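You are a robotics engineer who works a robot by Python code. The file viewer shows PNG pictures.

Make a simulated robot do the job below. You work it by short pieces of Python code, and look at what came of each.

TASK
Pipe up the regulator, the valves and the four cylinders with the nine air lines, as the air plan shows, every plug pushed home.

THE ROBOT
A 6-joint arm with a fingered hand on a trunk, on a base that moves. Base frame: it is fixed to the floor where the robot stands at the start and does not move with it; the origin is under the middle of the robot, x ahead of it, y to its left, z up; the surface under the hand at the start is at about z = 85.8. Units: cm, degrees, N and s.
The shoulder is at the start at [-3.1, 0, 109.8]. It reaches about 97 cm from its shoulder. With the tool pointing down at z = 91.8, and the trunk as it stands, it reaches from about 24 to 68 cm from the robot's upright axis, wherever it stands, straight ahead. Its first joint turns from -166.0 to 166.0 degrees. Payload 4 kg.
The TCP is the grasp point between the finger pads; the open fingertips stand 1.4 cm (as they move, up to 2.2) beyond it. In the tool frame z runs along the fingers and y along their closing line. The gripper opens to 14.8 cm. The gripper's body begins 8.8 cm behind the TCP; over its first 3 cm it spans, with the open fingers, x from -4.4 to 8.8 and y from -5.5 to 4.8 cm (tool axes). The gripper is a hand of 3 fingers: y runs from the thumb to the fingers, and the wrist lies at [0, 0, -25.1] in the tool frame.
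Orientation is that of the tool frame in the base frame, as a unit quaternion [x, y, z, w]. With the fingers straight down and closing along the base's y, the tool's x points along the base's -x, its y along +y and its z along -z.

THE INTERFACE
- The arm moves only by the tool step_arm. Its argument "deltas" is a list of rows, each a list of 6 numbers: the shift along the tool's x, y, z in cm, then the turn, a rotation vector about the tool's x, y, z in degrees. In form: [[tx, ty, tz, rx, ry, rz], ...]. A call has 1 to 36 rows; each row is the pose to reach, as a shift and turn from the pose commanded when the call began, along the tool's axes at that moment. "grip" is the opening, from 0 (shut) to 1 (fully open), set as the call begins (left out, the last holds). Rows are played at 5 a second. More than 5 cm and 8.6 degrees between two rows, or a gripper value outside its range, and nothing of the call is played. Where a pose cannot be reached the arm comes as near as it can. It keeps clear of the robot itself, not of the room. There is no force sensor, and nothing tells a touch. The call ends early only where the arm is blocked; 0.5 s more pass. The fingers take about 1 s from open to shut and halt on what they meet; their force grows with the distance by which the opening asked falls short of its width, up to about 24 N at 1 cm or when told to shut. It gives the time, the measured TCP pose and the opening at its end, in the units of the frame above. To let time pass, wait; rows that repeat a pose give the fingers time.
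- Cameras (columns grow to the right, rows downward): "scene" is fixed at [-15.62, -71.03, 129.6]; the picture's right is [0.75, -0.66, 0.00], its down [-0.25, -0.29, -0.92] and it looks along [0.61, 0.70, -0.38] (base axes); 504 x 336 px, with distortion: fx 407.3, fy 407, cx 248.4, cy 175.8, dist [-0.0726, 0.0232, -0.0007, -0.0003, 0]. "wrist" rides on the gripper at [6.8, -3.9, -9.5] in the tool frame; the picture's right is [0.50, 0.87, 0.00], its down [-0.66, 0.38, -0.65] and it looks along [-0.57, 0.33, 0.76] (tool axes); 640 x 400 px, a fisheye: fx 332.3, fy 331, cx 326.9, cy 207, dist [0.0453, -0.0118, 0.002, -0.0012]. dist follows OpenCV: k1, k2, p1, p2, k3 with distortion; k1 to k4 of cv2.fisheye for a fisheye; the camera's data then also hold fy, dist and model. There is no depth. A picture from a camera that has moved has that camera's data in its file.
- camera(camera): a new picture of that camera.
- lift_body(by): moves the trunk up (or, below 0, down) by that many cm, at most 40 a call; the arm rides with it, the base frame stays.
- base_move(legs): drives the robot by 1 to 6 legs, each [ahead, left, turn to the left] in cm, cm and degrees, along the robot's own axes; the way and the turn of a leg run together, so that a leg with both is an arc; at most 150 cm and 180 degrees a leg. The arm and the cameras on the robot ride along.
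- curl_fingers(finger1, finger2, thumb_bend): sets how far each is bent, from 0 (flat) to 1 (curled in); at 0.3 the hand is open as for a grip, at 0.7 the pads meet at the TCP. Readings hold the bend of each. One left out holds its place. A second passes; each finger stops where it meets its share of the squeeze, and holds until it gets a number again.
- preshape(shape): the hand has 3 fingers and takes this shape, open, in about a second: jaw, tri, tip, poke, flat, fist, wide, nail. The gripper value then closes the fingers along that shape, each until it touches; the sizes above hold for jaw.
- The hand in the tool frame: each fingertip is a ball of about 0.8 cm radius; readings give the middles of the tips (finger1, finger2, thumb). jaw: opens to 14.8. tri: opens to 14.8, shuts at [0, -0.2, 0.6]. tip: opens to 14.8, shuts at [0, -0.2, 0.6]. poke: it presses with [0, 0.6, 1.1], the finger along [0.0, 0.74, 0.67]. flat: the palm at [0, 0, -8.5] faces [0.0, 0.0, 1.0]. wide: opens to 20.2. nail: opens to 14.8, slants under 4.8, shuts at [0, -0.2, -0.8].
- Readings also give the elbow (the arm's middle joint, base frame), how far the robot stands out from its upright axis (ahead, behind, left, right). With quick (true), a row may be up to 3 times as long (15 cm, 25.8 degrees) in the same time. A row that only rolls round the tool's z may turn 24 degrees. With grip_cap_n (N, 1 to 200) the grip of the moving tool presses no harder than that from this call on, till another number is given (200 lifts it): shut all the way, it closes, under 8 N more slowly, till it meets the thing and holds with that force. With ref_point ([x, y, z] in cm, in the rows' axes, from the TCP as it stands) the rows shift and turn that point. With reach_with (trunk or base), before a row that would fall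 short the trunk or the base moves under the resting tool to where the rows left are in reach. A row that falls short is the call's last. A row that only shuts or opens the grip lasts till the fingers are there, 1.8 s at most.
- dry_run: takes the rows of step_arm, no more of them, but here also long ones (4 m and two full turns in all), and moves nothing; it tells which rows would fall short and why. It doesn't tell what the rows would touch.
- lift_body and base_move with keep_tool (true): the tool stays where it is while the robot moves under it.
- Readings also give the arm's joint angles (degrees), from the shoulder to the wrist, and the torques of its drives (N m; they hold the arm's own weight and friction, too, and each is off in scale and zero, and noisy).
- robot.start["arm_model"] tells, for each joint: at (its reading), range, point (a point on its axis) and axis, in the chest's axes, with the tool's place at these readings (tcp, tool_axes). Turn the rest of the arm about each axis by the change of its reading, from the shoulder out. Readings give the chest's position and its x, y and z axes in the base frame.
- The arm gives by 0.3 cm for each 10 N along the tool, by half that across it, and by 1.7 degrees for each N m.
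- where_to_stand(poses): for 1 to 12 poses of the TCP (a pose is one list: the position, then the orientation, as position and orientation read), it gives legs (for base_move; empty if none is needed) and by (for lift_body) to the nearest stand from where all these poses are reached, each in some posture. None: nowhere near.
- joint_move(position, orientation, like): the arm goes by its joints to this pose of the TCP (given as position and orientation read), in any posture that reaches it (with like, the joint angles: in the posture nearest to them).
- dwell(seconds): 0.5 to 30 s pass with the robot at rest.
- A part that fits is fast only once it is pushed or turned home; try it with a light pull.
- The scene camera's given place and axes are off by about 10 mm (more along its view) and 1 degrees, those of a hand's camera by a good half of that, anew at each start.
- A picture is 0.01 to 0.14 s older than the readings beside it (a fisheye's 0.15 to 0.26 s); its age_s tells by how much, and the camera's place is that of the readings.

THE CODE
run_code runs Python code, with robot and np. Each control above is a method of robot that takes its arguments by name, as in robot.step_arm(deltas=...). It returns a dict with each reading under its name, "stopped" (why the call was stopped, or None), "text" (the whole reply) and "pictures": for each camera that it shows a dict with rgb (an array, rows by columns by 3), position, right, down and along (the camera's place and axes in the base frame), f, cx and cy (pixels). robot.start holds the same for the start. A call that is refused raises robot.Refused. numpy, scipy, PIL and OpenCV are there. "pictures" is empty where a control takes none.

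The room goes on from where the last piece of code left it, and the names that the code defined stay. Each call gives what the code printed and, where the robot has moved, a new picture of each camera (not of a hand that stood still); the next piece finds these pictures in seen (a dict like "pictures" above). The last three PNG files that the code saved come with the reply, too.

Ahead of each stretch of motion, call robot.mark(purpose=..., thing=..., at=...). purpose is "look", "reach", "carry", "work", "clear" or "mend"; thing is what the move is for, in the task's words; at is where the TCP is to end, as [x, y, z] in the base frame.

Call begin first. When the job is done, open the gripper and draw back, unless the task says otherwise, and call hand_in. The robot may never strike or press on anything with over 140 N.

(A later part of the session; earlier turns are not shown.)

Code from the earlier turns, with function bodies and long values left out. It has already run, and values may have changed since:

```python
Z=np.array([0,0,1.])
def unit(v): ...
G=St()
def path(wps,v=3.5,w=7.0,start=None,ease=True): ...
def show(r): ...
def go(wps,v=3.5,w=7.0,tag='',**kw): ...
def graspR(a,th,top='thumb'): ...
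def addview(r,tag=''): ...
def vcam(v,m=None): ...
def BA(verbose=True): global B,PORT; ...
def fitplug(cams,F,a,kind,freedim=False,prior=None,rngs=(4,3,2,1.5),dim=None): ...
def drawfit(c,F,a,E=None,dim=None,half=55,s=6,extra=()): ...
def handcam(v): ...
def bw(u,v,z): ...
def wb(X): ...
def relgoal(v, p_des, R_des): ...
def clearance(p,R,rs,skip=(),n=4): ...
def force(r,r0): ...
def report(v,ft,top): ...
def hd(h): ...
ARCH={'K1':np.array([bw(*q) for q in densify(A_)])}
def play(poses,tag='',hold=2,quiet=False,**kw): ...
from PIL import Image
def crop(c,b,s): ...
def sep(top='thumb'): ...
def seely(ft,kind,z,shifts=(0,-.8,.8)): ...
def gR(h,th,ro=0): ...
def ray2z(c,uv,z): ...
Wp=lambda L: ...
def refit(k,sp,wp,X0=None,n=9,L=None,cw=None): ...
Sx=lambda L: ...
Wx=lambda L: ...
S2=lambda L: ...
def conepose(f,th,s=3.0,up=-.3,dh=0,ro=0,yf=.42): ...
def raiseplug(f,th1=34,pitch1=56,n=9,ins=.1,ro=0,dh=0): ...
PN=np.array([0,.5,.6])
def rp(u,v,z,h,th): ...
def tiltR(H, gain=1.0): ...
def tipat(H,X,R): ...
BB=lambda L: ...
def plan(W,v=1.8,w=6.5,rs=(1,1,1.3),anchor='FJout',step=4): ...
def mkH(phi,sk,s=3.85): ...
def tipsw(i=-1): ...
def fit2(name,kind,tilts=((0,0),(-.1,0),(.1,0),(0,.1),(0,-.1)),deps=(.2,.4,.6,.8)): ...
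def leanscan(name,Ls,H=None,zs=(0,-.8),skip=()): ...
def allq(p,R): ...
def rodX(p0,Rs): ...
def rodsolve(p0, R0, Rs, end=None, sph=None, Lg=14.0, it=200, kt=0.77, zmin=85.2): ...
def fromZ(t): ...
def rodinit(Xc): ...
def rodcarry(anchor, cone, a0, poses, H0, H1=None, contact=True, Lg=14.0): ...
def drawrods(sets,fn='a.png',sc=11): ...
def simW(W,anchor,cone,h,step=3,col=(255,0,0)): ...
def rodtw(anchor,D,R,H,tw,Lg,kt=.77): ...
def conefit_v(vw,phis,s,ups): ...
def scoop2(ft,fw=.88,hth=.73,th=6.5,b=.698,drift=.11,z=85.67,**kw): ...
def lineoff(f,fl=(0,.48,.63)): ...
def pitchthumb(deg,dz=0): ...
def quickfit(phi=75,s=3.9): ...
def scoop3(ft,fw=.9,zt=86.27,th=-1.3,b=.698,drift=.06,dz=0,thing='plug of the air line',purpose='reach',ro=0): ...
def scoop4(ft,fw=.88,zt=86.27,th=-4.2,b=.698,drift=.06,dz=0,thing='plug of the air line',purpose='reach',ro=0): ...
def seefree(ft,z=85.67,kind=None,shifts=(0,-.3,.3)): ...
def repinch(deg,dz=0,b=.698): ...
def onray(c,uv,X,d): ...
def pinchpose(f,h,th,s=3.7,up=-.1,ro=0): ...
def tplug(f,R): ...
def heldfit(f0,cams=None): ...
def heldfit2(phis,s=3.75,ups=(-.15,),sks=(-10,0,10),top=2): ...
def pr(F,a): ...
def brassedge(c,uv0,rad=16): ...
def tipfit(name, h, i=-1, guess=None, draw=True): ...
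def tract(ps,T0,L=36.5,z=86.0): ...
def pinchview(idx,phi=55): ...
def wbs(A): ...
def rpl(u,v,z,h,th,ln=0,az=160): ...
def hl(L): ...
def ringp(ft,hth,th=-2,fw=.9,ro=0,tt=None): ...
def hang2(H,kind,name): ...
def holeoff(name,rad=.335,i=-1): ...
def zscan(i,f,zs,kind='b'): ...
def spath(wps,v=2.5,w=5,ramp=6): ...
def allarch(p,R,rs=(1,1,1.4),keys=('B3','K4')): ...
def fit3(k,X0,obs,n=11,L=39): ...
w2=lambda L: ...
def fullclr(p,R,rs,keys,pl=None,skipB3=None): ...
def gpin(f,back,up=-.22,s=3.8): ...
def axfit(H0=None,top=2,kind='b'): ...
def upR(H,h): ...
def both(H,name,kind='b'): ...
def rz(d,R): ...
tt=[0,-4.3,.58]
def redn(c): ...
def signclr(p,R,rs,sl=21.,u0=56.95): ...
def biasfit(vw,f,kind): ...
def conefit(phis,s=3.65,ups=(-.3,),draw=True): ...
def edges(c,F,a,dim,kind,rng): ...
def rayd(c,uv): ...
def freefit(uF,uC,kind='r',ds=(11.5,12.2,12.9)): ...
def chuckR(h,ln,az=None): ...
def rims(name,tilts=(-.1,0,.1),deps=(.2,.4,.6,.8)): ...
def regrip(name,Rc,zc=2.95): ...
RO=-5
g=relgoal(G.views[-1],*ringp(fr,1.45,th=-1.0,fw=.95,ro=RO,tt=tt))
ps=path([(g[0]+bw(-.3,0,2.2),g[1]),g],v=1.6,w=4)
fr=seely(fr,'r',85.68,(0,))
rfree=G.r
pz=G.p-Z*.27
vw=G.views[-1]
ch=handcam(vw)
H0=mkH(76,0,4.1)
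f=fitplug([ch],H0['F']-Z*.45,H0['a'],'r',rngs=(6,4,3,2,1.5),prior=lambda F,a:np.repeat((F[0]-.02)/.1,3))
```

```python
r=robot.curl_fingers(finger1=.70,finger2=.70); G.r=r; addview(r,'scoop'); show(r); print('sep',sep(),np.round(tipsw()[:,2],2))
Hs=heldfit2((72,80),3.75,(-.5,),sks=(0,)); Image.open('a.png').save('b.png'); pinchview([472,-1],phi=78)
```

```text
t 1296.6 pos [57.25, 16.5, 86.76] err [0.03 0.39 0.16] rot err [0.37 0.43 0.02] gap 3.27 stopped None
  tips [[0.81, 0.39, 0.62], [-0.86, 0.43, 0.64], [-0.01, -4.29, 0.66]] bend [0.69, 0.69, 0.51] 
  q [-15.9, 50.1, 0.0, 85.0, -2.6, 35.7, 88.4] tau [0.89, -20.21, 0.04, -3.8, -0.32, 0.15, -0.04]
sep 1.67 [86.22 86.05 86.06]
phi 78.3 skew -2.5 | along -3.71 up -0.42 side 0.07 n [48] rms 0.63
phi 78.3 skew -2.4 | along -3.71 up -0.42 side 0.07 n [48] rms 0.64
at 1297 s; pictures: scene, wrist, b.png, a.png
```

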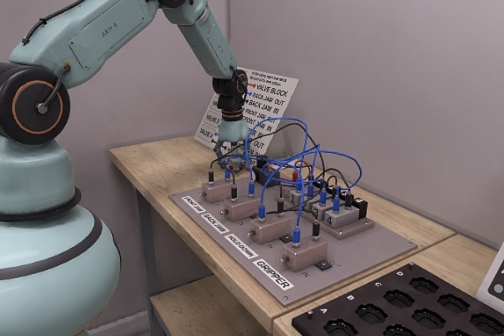

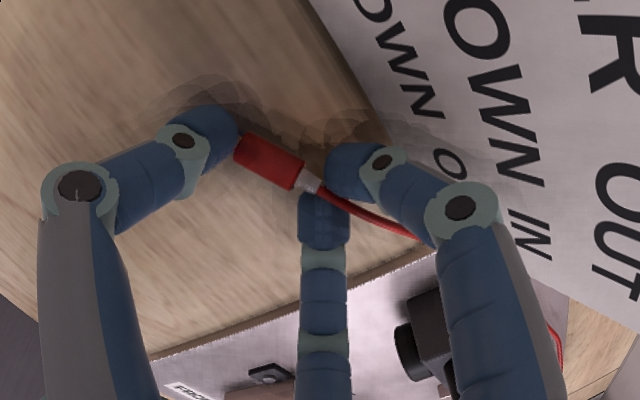

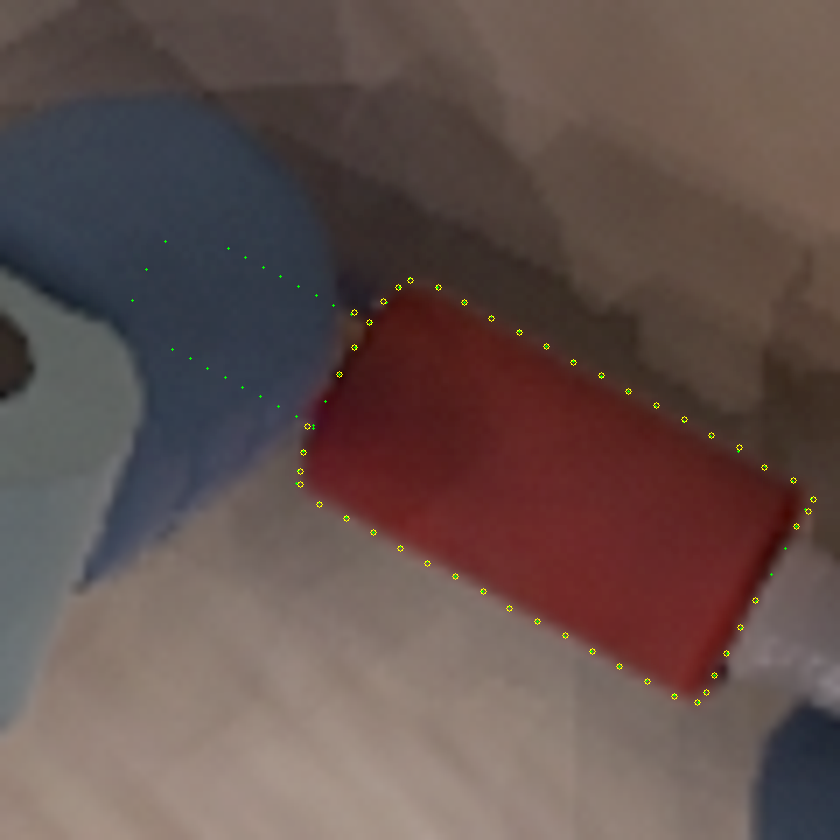

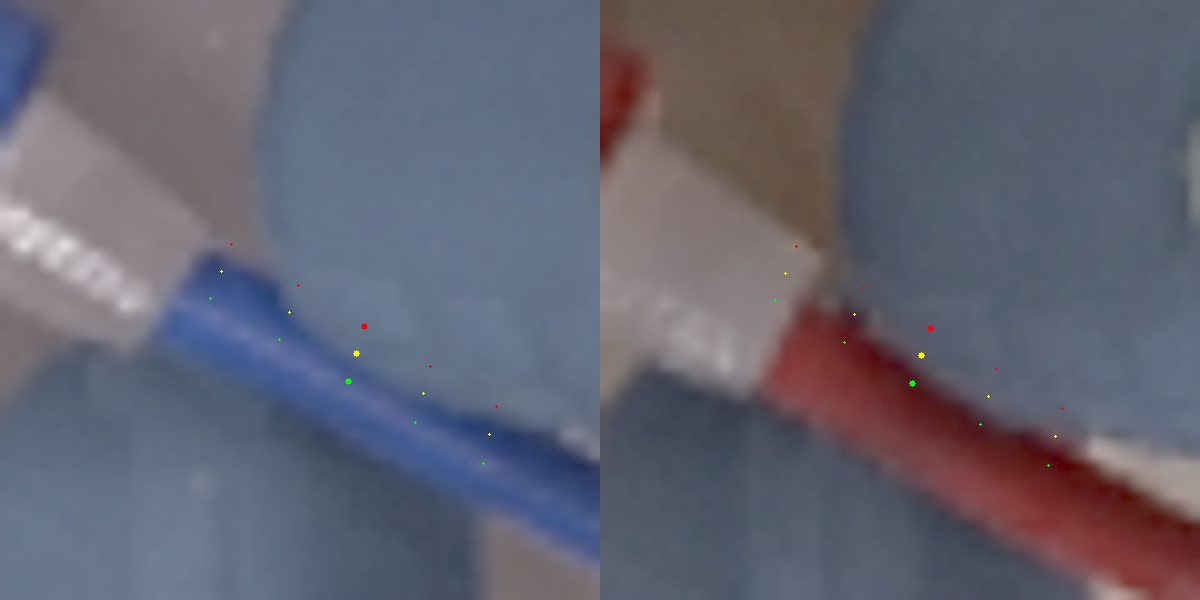

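```python
pL=G.p+Z*5.2+bw(-.5,-.8,0)
robot.mark(purpose='carry',thing='free plug of the red air line',at=pL.tolist())
go([(pL,G.R)],v=.9,tag='lift',quiet=True,hold=1); print('sep',sep()); Hl=heldfit2((55,65,78),3.65,(-.5,))
Image.open('a.png').save('b.png'); pinchview([472,-1],phi=70)
```

```text
sep 1.7
phi 75.2 skew -0.2 | along -3.71 up -0.41 side 0.03 n [37] rms 0.44
phi 74.5 skew -0.9 | along -3.72 up -0.39 side 0.03 n [42] rms 0.61
at 1299 s; pictures: scene, wrist, b.png, a.png
```

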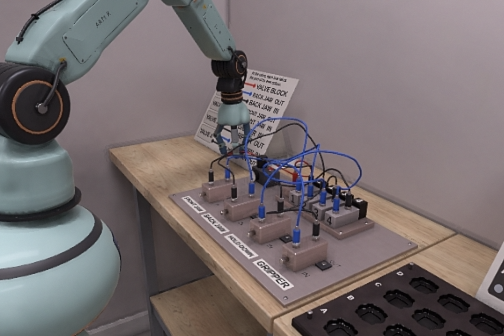

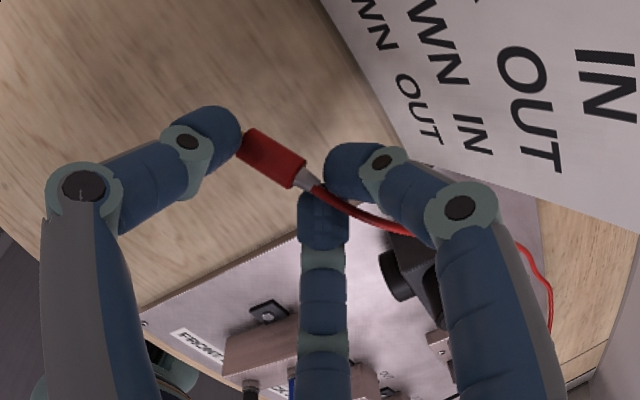

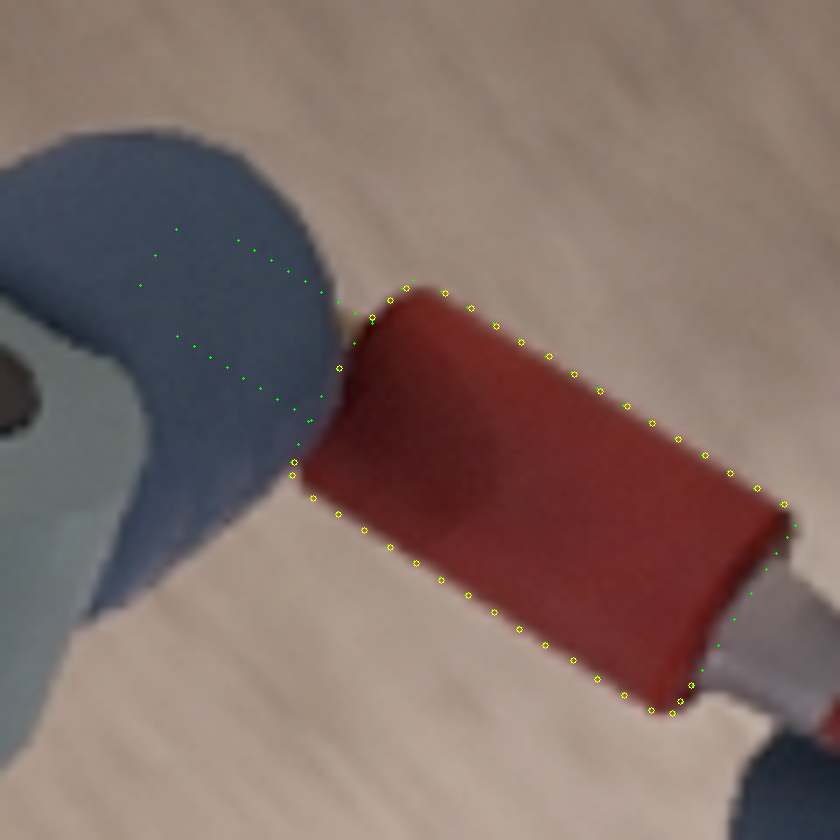

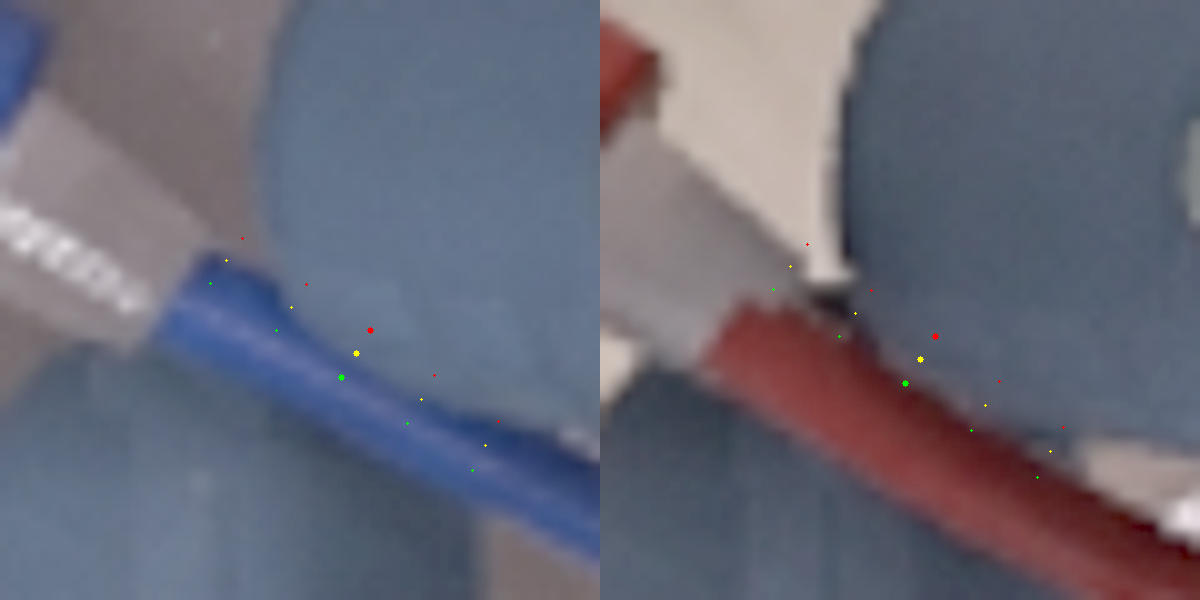

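```python
r=robot.curl_fingers(thumb_bend=.61); G.r=r; addview(r,'thumb'); show(r); Image.fromarray(crop(vcam(G.views[-1]),(220,80,400,240),6)).save('b.png')
```

```text
t 1299.5 pos [56.65, 15.42, 91.71] err [ 0.05  0.01 -0.09] rot err [ 0.1   0.03 -0.11] gap 1.47 stopped None
  tips [[0.81, 0.39, 0.62], [-0.89, 0.44, 0.63], [0.04, -2.38, 0.59]] bend [0.69, 0.69, 0.62] 
  q [-15.5, 43.8, 0.0, 87.9, -3.0, 38.9, 88.1] tau [-0.39, -22.82, -0.01, -6.17, -0.07, -0.18, 0.03]
at 1300 s; pictures: scene, wrist, b.png
```

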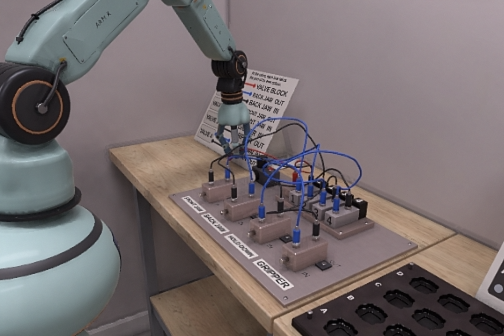

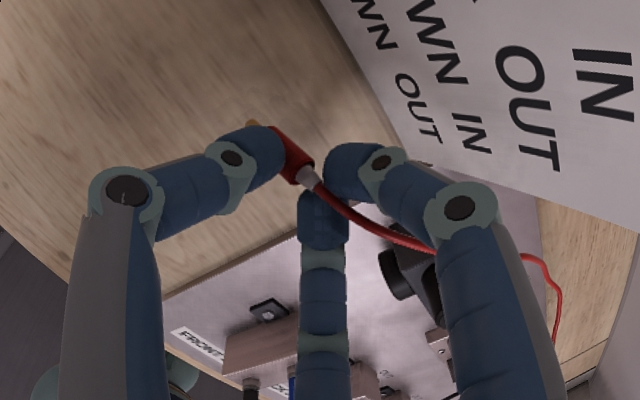

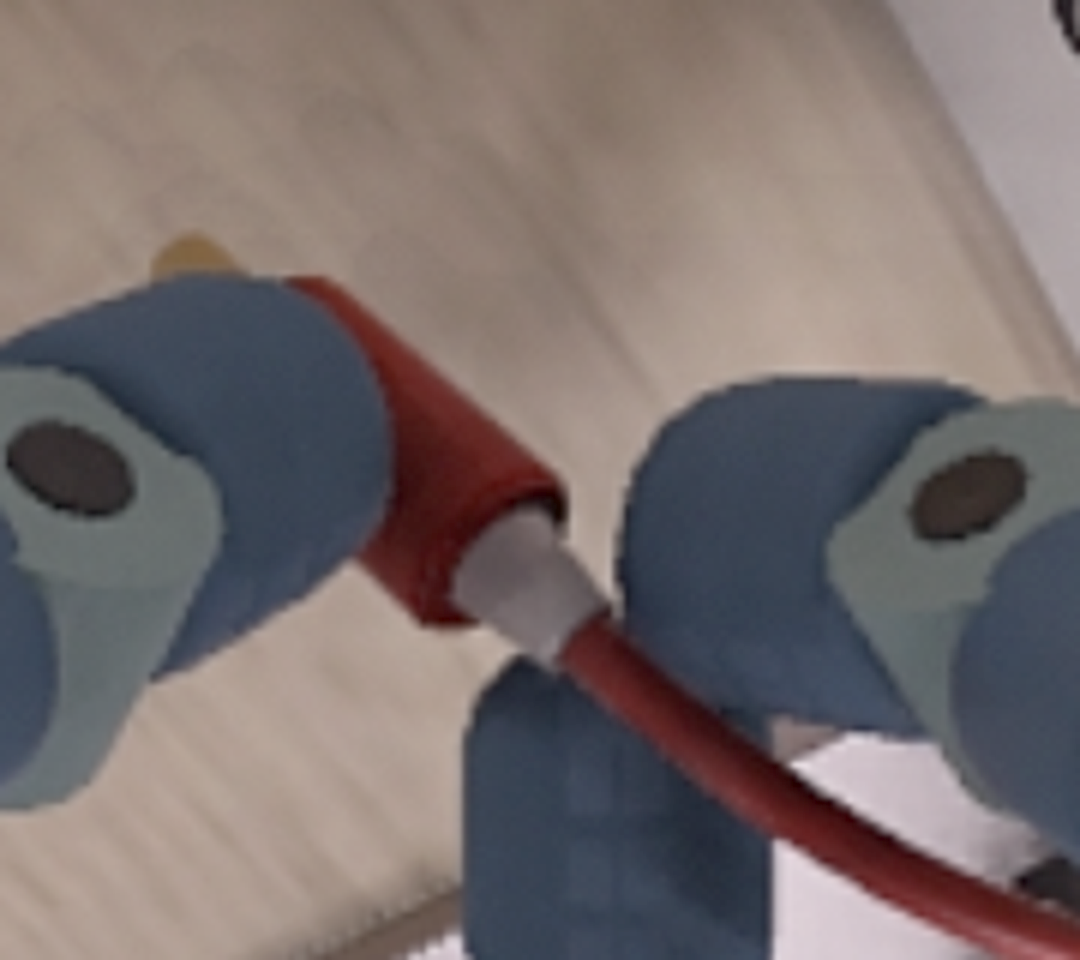

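```python
r=robot.curl_fingers(thumb_bend=.655); r=robot.curl_fingers(finger1=.701,finger2=.701,thumb_bend=.703); G.r=r; addview(r,'three'); show(r); Image.fromarray(crop(vcam(G.views[-1]),(230,80,410,240),6)).save('b.png'); Hv=axfit(kind='r')
```

```text
t 1302.3 pos [56.65, 15.42, 91.71] err [ 0.05  0.01 -0.09] rot err [ 0.1   0.03 -0.11] gap 0.0 stopped None
  tips [[0.88, 0.2, 0.58], [-0.82, 0.42, 0.68], [0.07, -0.43, 0.19]] bend [0.69, 0.69, 0.71] 
  q [-15.5, 43.8, 0.0, 87.9, -3.0, 38.9, 88.1] tau [-0.21, -22.9, -0.07, -5.85, 0.01, -0.19, 0.05]
[-0.43  0.43  7.02] [-0.07  0.07  1.  ] [7] 0.26 world a [ 0.06 -0.06 -1.  ] tip [53.78 24.2  83.54]
[ 0.7  -0.46  3.83] [ 0.21 -0.14  0.97] [5] 0.12 world a [ 0.2   0.25 -0.95] tip [54.21 25.81 86.86]
at 1302 s; pictures: scene, wrist, b.png, a.png
```

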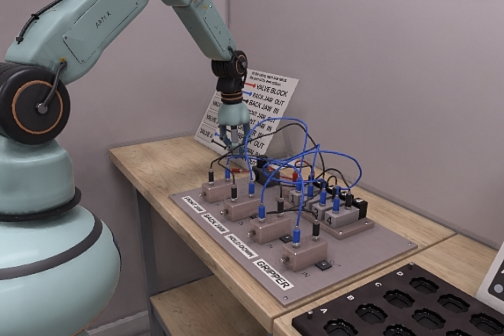

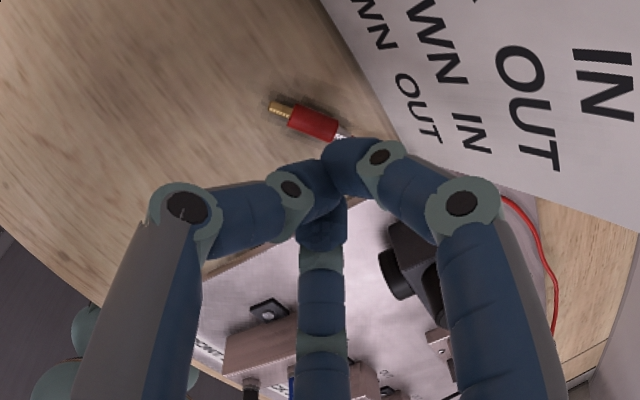

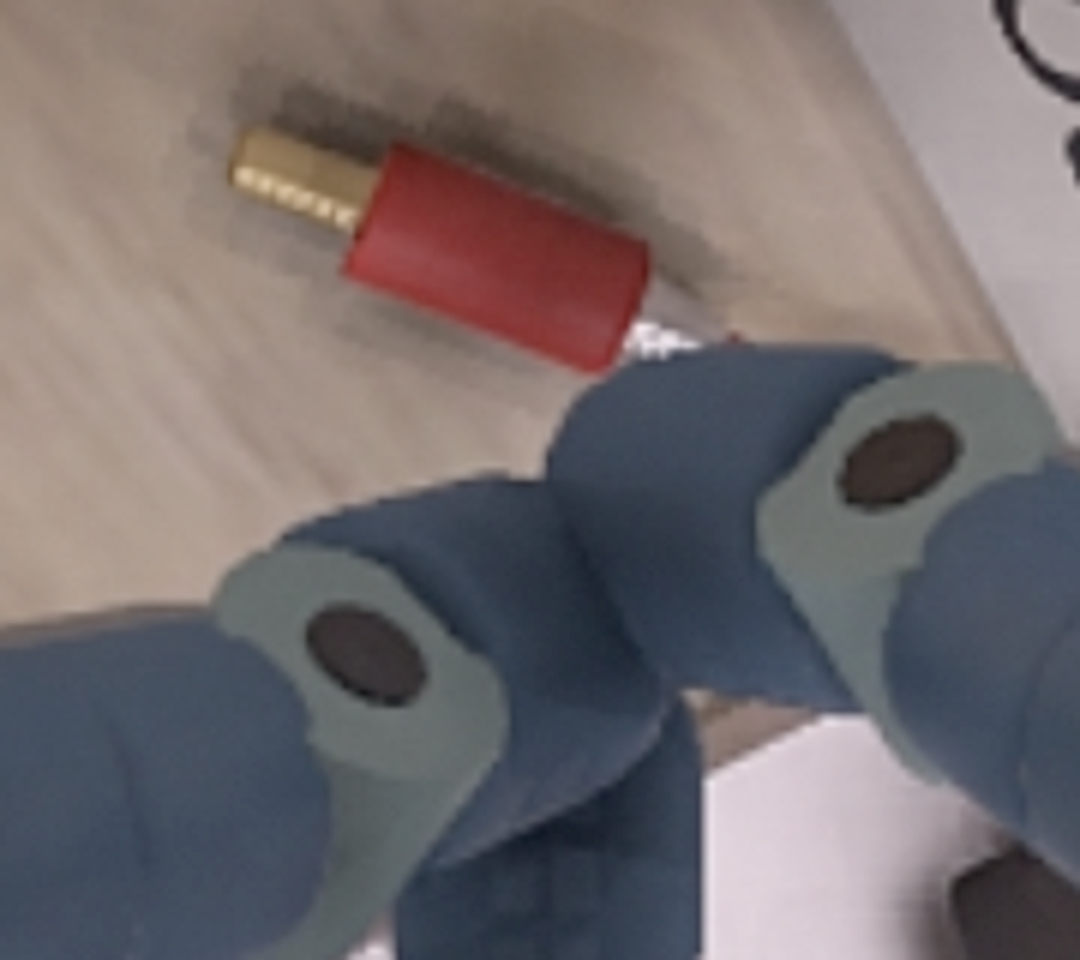

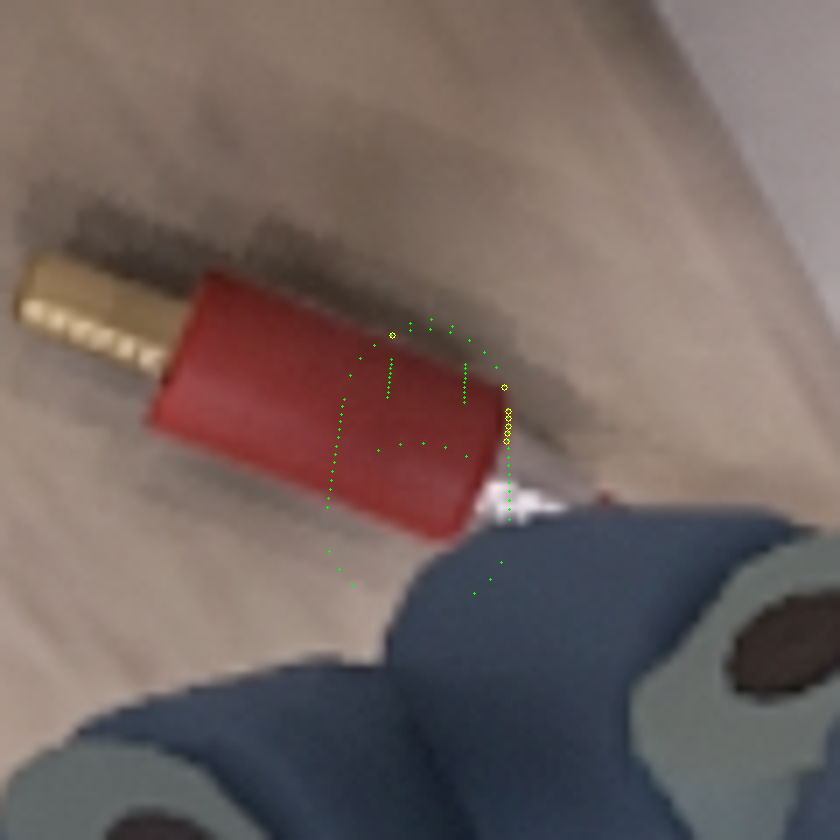

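```python
robot.mark(purpose='mend',thing='free plug of the red air line, dropped on the table',at=(G.p-Z*4).tolist())
c=vcam(G.views[-1]); F0=ray2z(c,np.array([291,115.]),85.68); F1=ray2z(c,np.array([336,131.]),85.68)
fr=seely(dict(F=F0,a=unit(F0-F1)),'r',85.68,(0,-.3,.3)); fb=biasfit(G.views[-1],fr,'r')
for ro in (-5,-8,-12):
    p,R=ringp(fr,.5,th=-1,fw=.95,ro=ro,tt=tt); print(ro,wb(p),signclr(p,R,(1.6,1.6,4.3),26),clearance(p,R,(1.6,1.6,4.3),skip=('table','sign'),n=2))
```

```text
lying [52.64 26.   85.73] heading 122.6 phi 91.6 skew -3.5 | along -1.77 up 5.40 side -0.36 n [58] rms 0.55
[52.63 26.01 85.75] bias [ 0.17 -0.19] sd [0.02 0.03 0.08] rms 0.55 58
-5 [54.39 23.16 86.88] (-0.24, 'f1.1') [(0.98, 'f2.1', 'board'), (1.69, 'f2.0', 'REG')]
-8 [54.36 23.14 86.88] (-0.11, 'f1.1') [(0.83, 'f2.1', 'board'), (1.63, 'f2.0', 'REG')]
-12 [54.32 23.11 86.87] (0.07, 'f1.1') [(0.64, 'f2.1', 'board'), (1.61, 'f2.0', 'REG')]
at 1302 s; pictures: a.png
```

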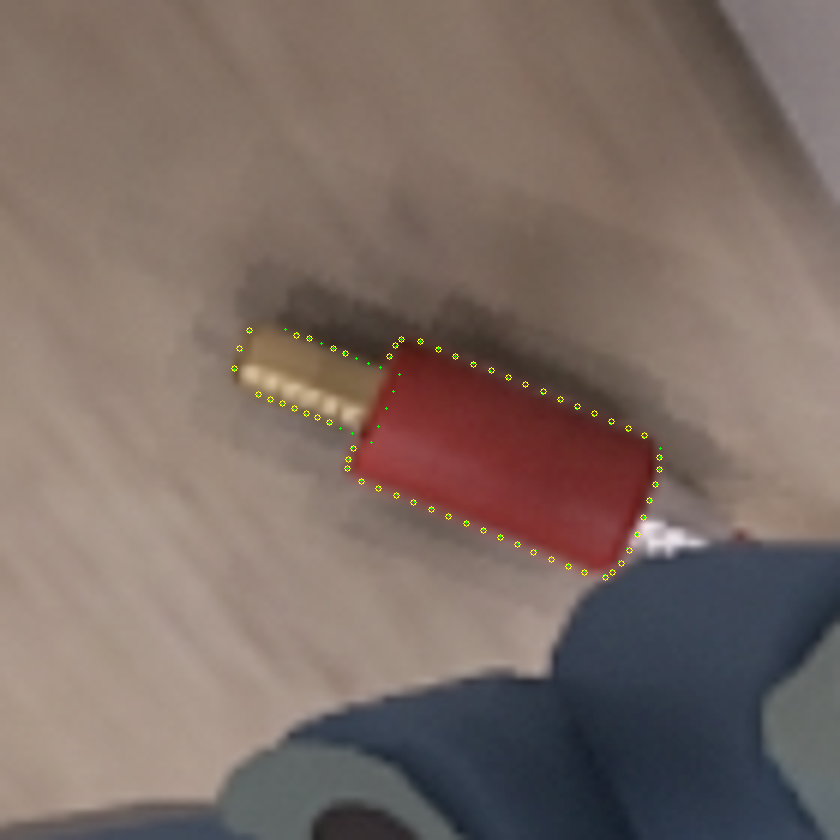

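```python
fr=dict(F=bw(52.61,25.99,85.68),a=hd(122.6)); RO=-12
r=robot.curl_fingers(finger1=.667,finger2=.667,thumb_bend=.513)
g=relgoal(G.views[-1],*ringp(fr,1.5,th=-1.0,fw=.97,ro=RO,tt=tt))
ps=path([(g[0]+bw(-.35,.1,1.8),g[1]),g],v=1.3,w=3.5); print([signclr(p,R,(1.5,1.5,4.3),27)[0] for p,R in ps])
play(ps,tag='low',hold=2); fr=seely(fr,'r',85.68,(0,)); fb=biasfit(G.views[-1],fr,'r'); print([wb(t) for t in tipsw()])
print(wb(tipsw()[2]-fr['F'])@wb(fr['a']),(tipsw()[2]-fr['F'])@np.cross(Z,fr['a']))
```

```text
[2.86, 2.3, 1.72, 1.0, 0.68]
t 1304.9 pos [57.32, 13.78, 87.97] err [-0.04  0.07  0.11] rot err [ 0.03  0.3  -0.07] gap 3.76 stopped None
  tips [[1.32, 0.79, 0.53], [-1.23, 0.85, 0.59], [0.02, -4.33, 0.61]] bend [0.66, 0.66, 0.51] 
  q [-12.8, 45.5, 0.0, 93.8, 0.8, 24.7, 79.0] tau [-0.08, -22.99, 0.01, -5.21, -0.02, -0.35, 0.02]
lying [52.7  26.02 85.86] heading 122.9 phi 91.5 skew -0.2 | along -4.10 up 1.53 side -0.22 n [50] rms 0.83
[52.68 26.   85.78] bias [0.31 0.29] sd [0.01 0.01 0.04] rms 0.39 50
[array([55.88, 23.21, 87.66]), array([53.82, 21.82, 87.08]), array([52.08, 26.85, 87.23])]
1.0509972003260115 0.06980729119472227
at 1305 s; pictures: scene, wrist, a.png
```

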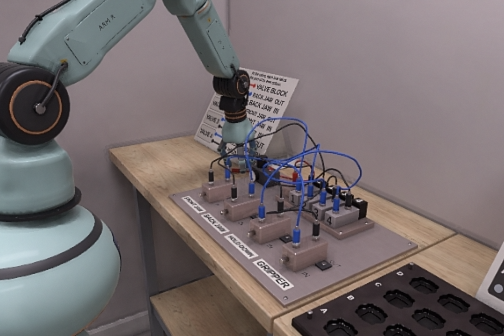

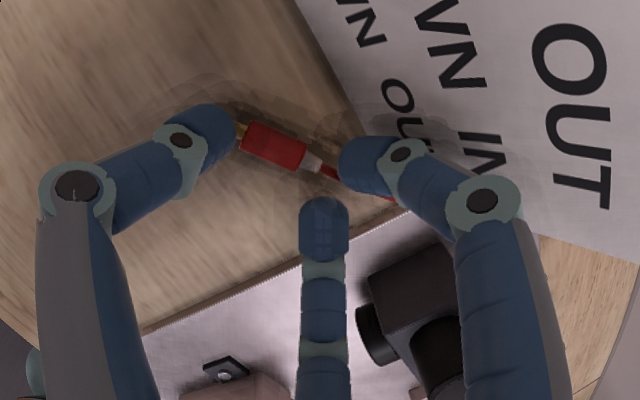

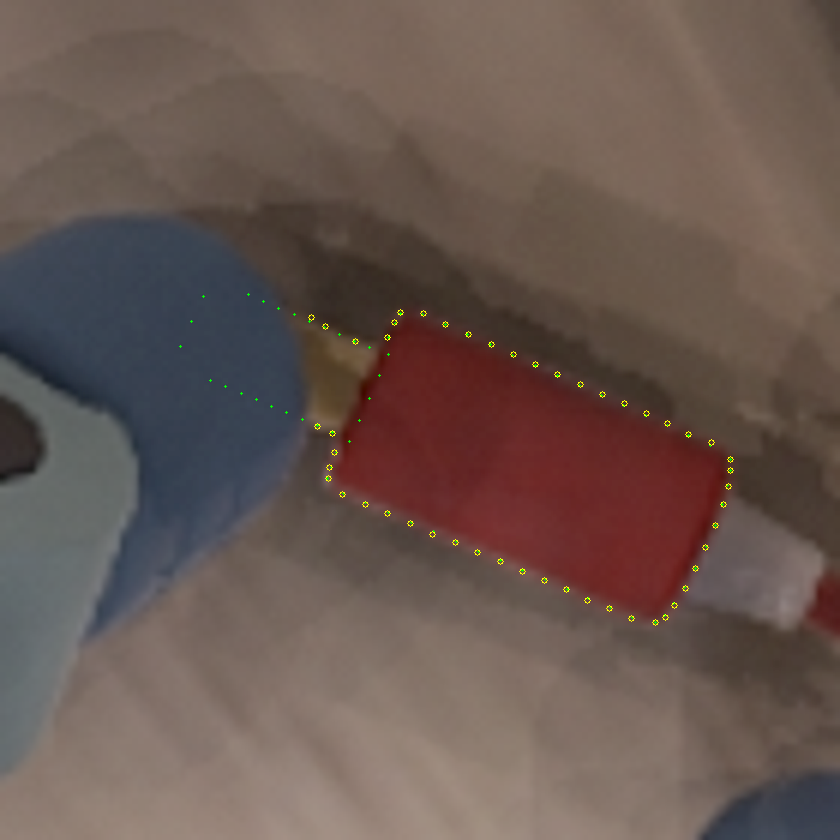

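```python
rfree=G.r; sh=-fr['a']*.1-np.cross(Z,fr['a'])*.04; sh[2]=0; pa=G.p+sh
play([(pa-Z*.25,G.R),(pa-Z*.55,G.R),(pa-Z*.82,G.R),(pa-Z*1.05,G.R)],tag='lower',hold=1); print(np.round(tipsw()[:,2],2),force(G.r,rfree))
vw=G.views[-1]; ch=handcam(vw); H0=mkH(77,0,4.1); f=fitplug([ch],H0['F']-Z*.4,H0['a'],'r',rngs=(6,4,3,2,1.5),prior=lambda F,a:np.repeat((F[0]-.02)/.1,3)); print(report(vw,f,'thumb')); Image.fromarray(drawfit(ch,f['F'],f['a'],f['E'][0],None,70,6)).save('a.png')
```

```text
t 1306.4 pos [57.35, 13.74, 86.86] err [-0.09  0.11  0.05] rot err [ 0.26  0.35 -0.04] gap 3.64 stopped None
  tips [[1.2, 0.68, 0.56], [-1.23, 0.85, 0.59], [-0.04, -4.22, 0.49]] bend [0.66, 0.66, 0.5] 
  q [-12.7, 46.8, 0.0, 93.4, 1.3, 23.9, 78.4] tau [0.32, -21.2, -0.05, -4.93, -0.28, -0.31, 0.05]
[86.53 86.   86.28] [-1.01  1.05  2.93]
phi 74.1 skew -7.1 | along -4.12 up -0.61 side 0.53 n [45] rms 0.49
at 1306 s; pictures: scene, wrist, a.png
```

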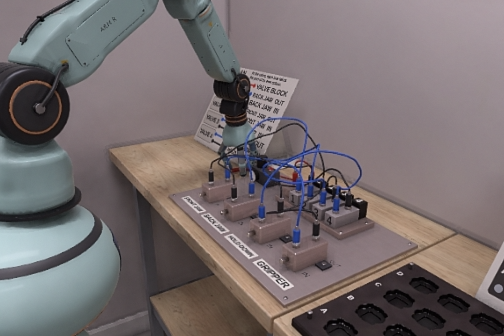

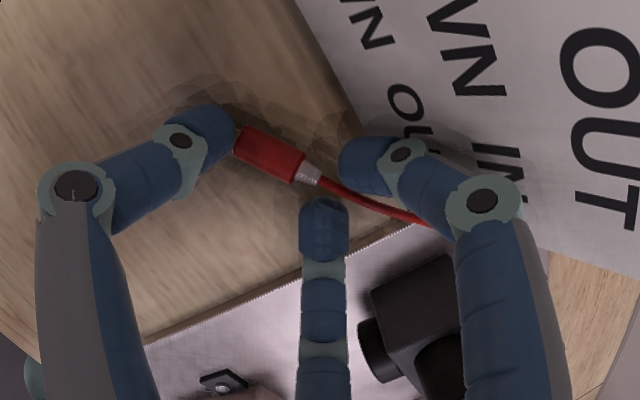

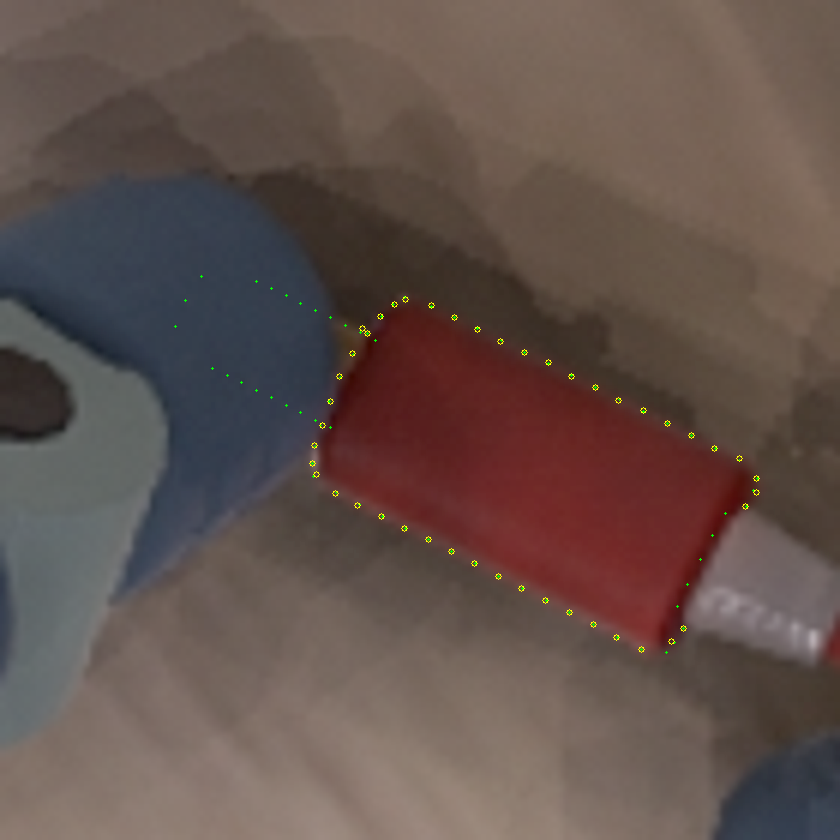

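```python
r=robot.curl_fingers(finger1=.71,finger2=.71); G.r=r; addview(r,'scoop'); show(r); print('sep',sep(),np.round(tipsw()[:,2],2))
Hs=heldfit2((72,80),3.7,(-.5,),sks=(0,)); Image.open('a.png').save('b.png'); pinchview([len(G.views)-8,-1],phi=78)
```

```text
t 1307.7 pos [57.37, 13.72, 86.87] err [-0.07  0.09  0.06] rot err [0.27 0.24 0.07] gap 3.34 stopped None
  tips [[0.79, 0.44, 0.59], [-0.82, 0.4, 0.68], [0.0, -4.31, 0.5]] bend [0.69, 0.7, 0.5] 
  q [-12.7, 46.8, 0.0, 93.4, 1.1, 23.9, 78.6] tau [-0.44, -21.69, -0.11, -4.52, 0.05, -0.15, -0.04]
sep 1.61 [86.48 86.06 86.35]
phi 79.9 skew -1.3 | along -3.85 up -0.16 side 0.07 n [49] rms 0.78
phi 80.0 skew -1.2 | along -3.85 up -0.16 side 0.06 n [49] rms 0.79
at 1308 s; pictures: scene, wrist, b.png, a.png
```

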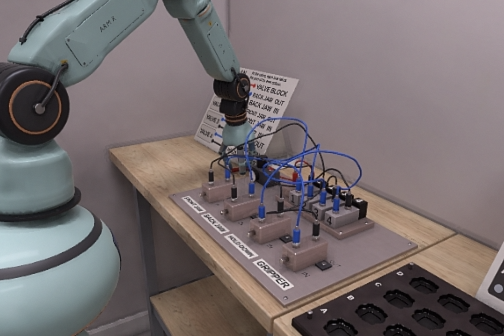

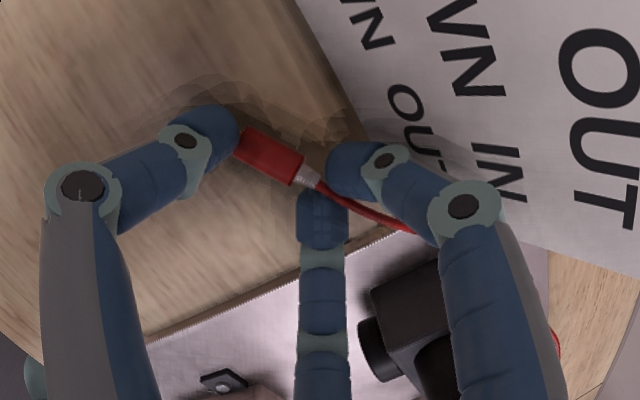

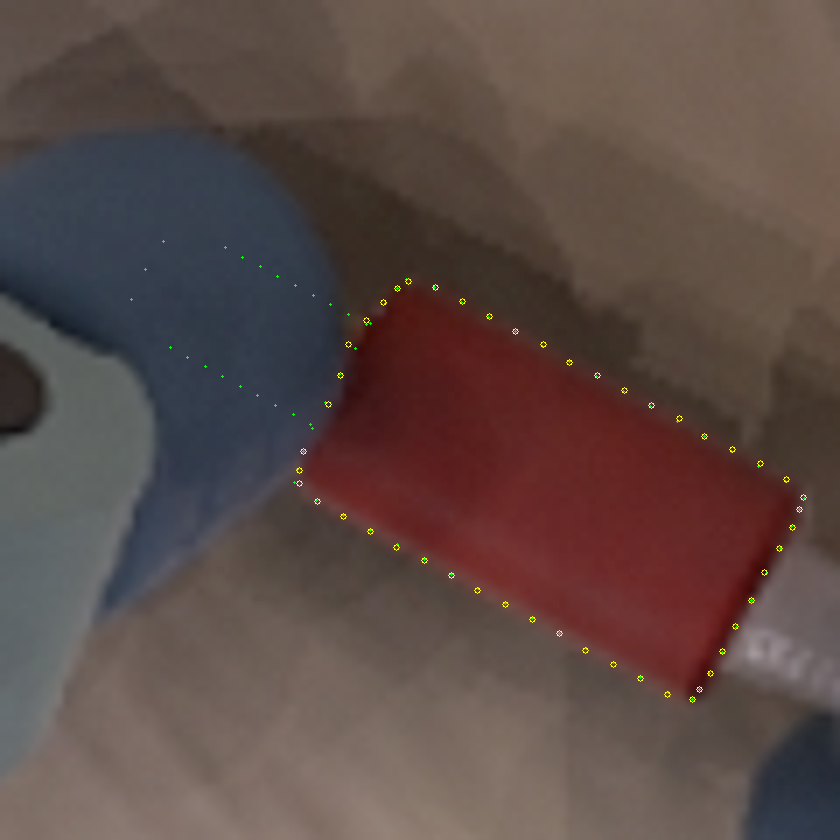

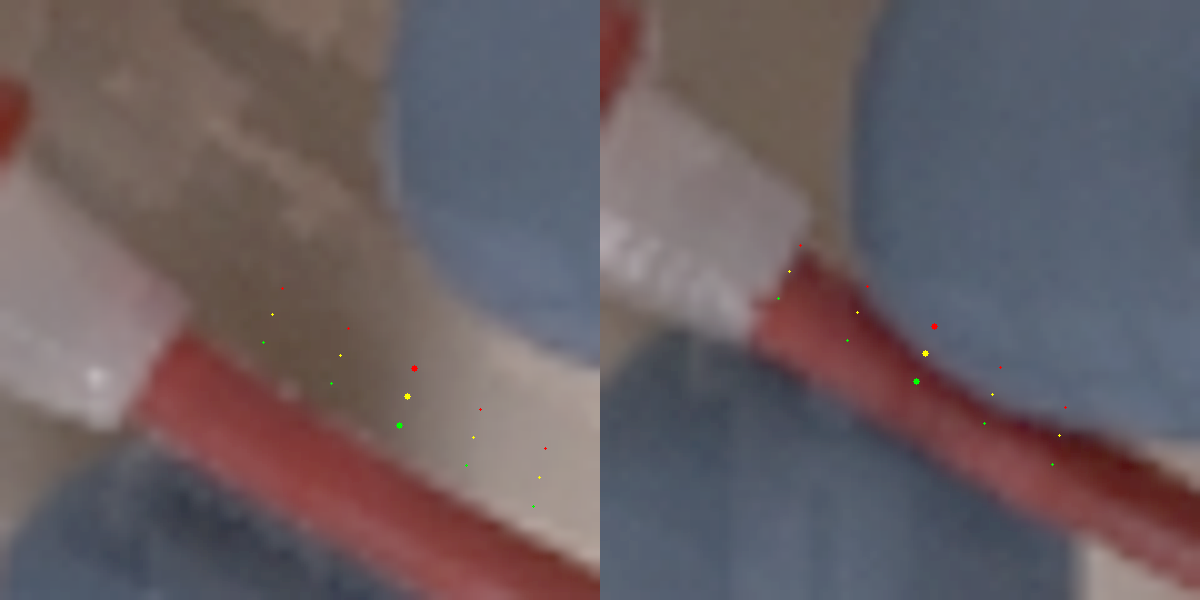

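```python
pn=G.p+G.R.apply(PN); R1=gR(126,-12,-4); p1=pn+bw(-1.0,0,6.0)-R1.apply(PN)
ps=path([(G.p+bw(-.15,0,1.5),G.R),(p1,R1)],v=.9,w=3); print([signclr(p,R,(1.,1.,4.3),27)[0] for p,R in ps])
robot.mark(purpose='carry',thing='free plug of the red air line',at=p1.tolist())
play(ps,tag='lift',quiet=True,hold=1); print('sep',sep()); Hl=heldfit2((60,70,80),3.8,(-.3,))
Image.open('a.png').save('b.png'); pinchview([472,-1],phi=74)
```

```text
[0.45, 0.91, 1.39, 1.89, 2.41, 2.94, 3.48, 3.74]
sep 1.78
phi 77.9 skew 3.2 | along -3.94 up -0.22 side 0.05 n [51] rms 0.52
phi 77.5 skew 3.0 | along -3.93 up -0.24 side 0.06 n [50] rms 0.56
at 1310 s; pictures: scene, wrist, b.png, a.png
```

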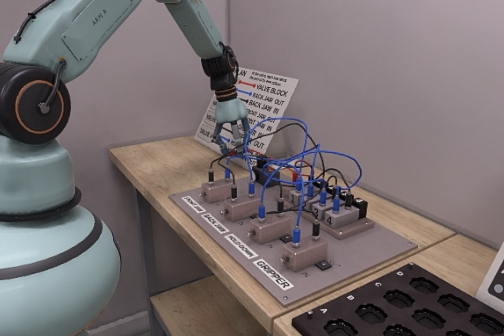

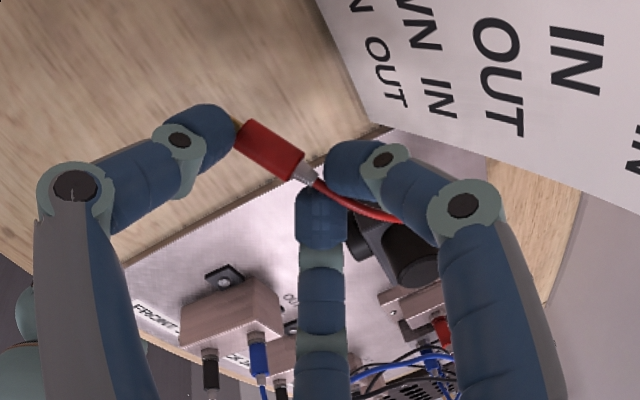

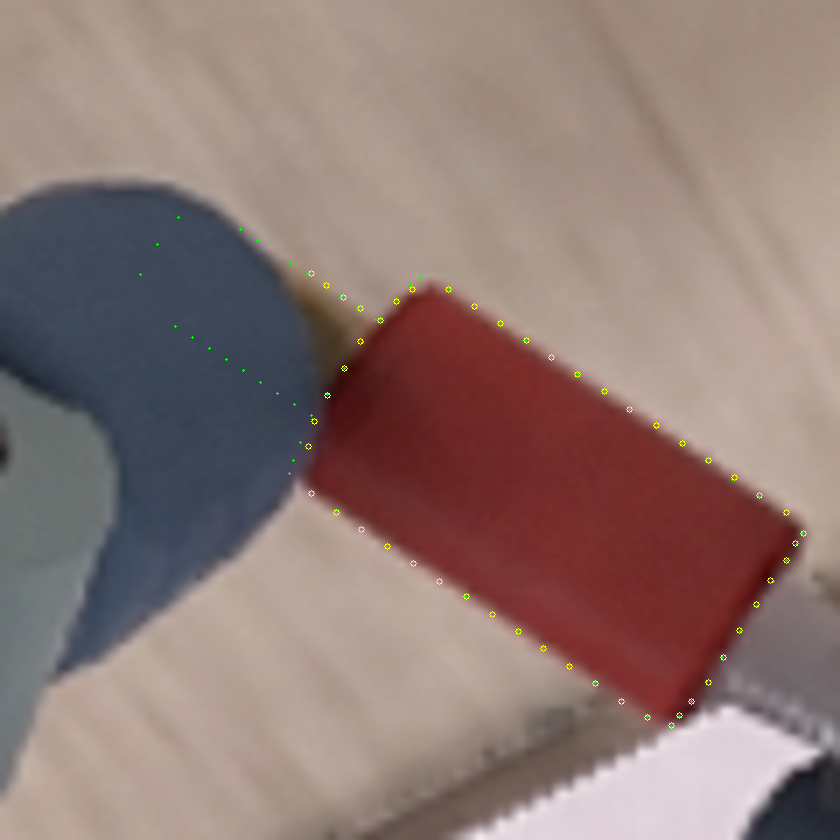

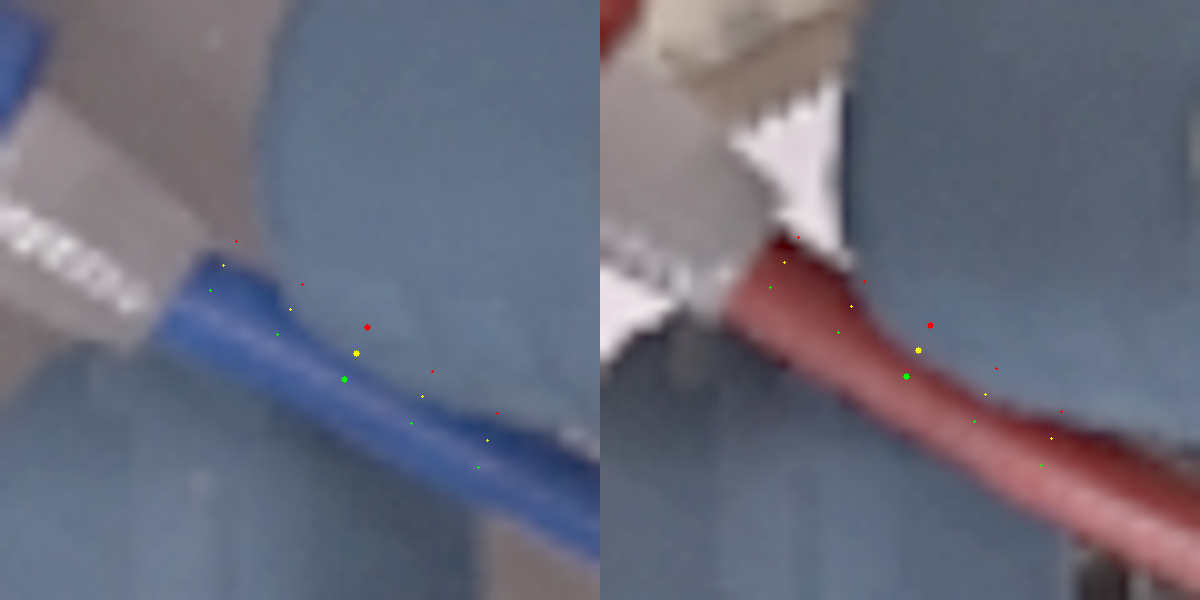

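```python
r=robot.curl_fingers(finger1=.705,finger2=.705,thumb_bend=.63); G.r=r; addview(r,'thumb'); show(r); print('sep',sep())
Hh=heldfit2((45,55,65),3.9,(-.2,),sks=(-20,-8,8,20)); Image.open('a.png').save('b.png'); pinchview([453,-1])
del ARCH['B2'],ARCH['K1']
leanscan('reg',(125,135,145,155,165),H=Hh)
for h in (135,142,150,158,165):
    R=graspR(hd(h),0); print(h,clearance(PORT['reg']+Z*2.95,R,(2.15,)*3,skip=('c_reg',),n=2),clearance(PORT['reg']+Z*2.1,R,(1.4,)*3,skip=('c_reg',),n=1))
```

```text
t 1311.1 pos [56.49, 14.01, 92.72] err [0.03 0.1  0.  ] rot err [ 0.28  0.24 -0.21] gap 1.21 stopped None
  tips [[0.92, 0.54, 0.71], [-0.8, 0.39, 0.77], [0.02, -2.1, 0.64]] bend [0.68, 0.69, 0.63] 
  q [-18.5, 42.5, 0.0, 89.7, -19.4, 39.8, 97.0] tau [-0.16, -22.65, -0.06, -5.92, -0.17, -0.13, 0.04]
sep 1.73
phi 52.2 skew 0.1 | along -3.78 up -0.38 side 0.06 n [38] rms 0.49
phi 51.6 skew -0.4 | along -3.80 up -0.38 side 0.06 n [40] rms 0.57
125 [-22.  45.   0.  99. -71.  58. 141.] [(-0.99, 'th.1', 'knob'), (1.75, 'th.1', 'REG')] [(3.8, 'f2.1', 'B1'), (4.6, 'f2.0', 'K2'), (11.4, 'f2.1', 'K4')]
135 [-21.  42.   0. 107. -82.  52. 144.] [(-0.53, 'th.1', 'knob'), (1.75, 'th.1', 'REG')] [(3.2, 'f2.0', 'B1'), (4.0, 'f2.0', 'K2'), (11.1, 'f2.1', 'K4')]
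145 [-20.  39.   0. 113. -96.  47. 149.] [(-0.03, 'th.1', 'knob'), (1.75, 'th.1', 'REG')] [(2.5, 'f2.0', 'B1'), (3.5, 'f2.0', 'K2'), (10.9, 'f2.1', 'K4')]
155 [ -17.   37.    0.  119. -112.   43.  156.] [(0.45, 'th.2', 'knob'), (1.75, 'th.1', 'gauge')] [(1.9, 'f2.0', 'B1'), (3.0, 'f2.0', 'K2'), (10.7, 'f2.1', 'K4')]
165 [ -14.   35.    0.  124. -130.   41.  163.] [(0.46, 'f1.2', 'knob'), (1.78, 'th.1', 'REG')] [(1.4, 'f2.0', 'B1'), (2.1, 'palm', 'K2'), (10.4, 'f2.0', 'K4')]
135 [(-0.54, 'th.2', 'knob'), (2.5, 'th.2', 'REG')] [(-0.64, 'th.1', 'knob')]
142 [(-0.2, 'th.2', 'knob'), (2.5, 'th.2', 'REG')] [(-0.29, 'th.1', 'knob')]
150 [(0.2, 'th.2', 'knob'), (2.5, 'f1.2', 'REG')] [(0.1, 'th.2', 'knob')]
158 [(0.11, 'f1.2', 'knob'), (2.5, 'f1.2', 'REG')] [(0.02, 'f1.2', 'knob')]
165 [(-0.2, 'f1.2', 'knob'), (2.5, 'f1.2', 'REG')] [(-0.3, 'f1.2', 'knob')]
at 1311 s; pictures: scene, wrist, b.png, a.png
```

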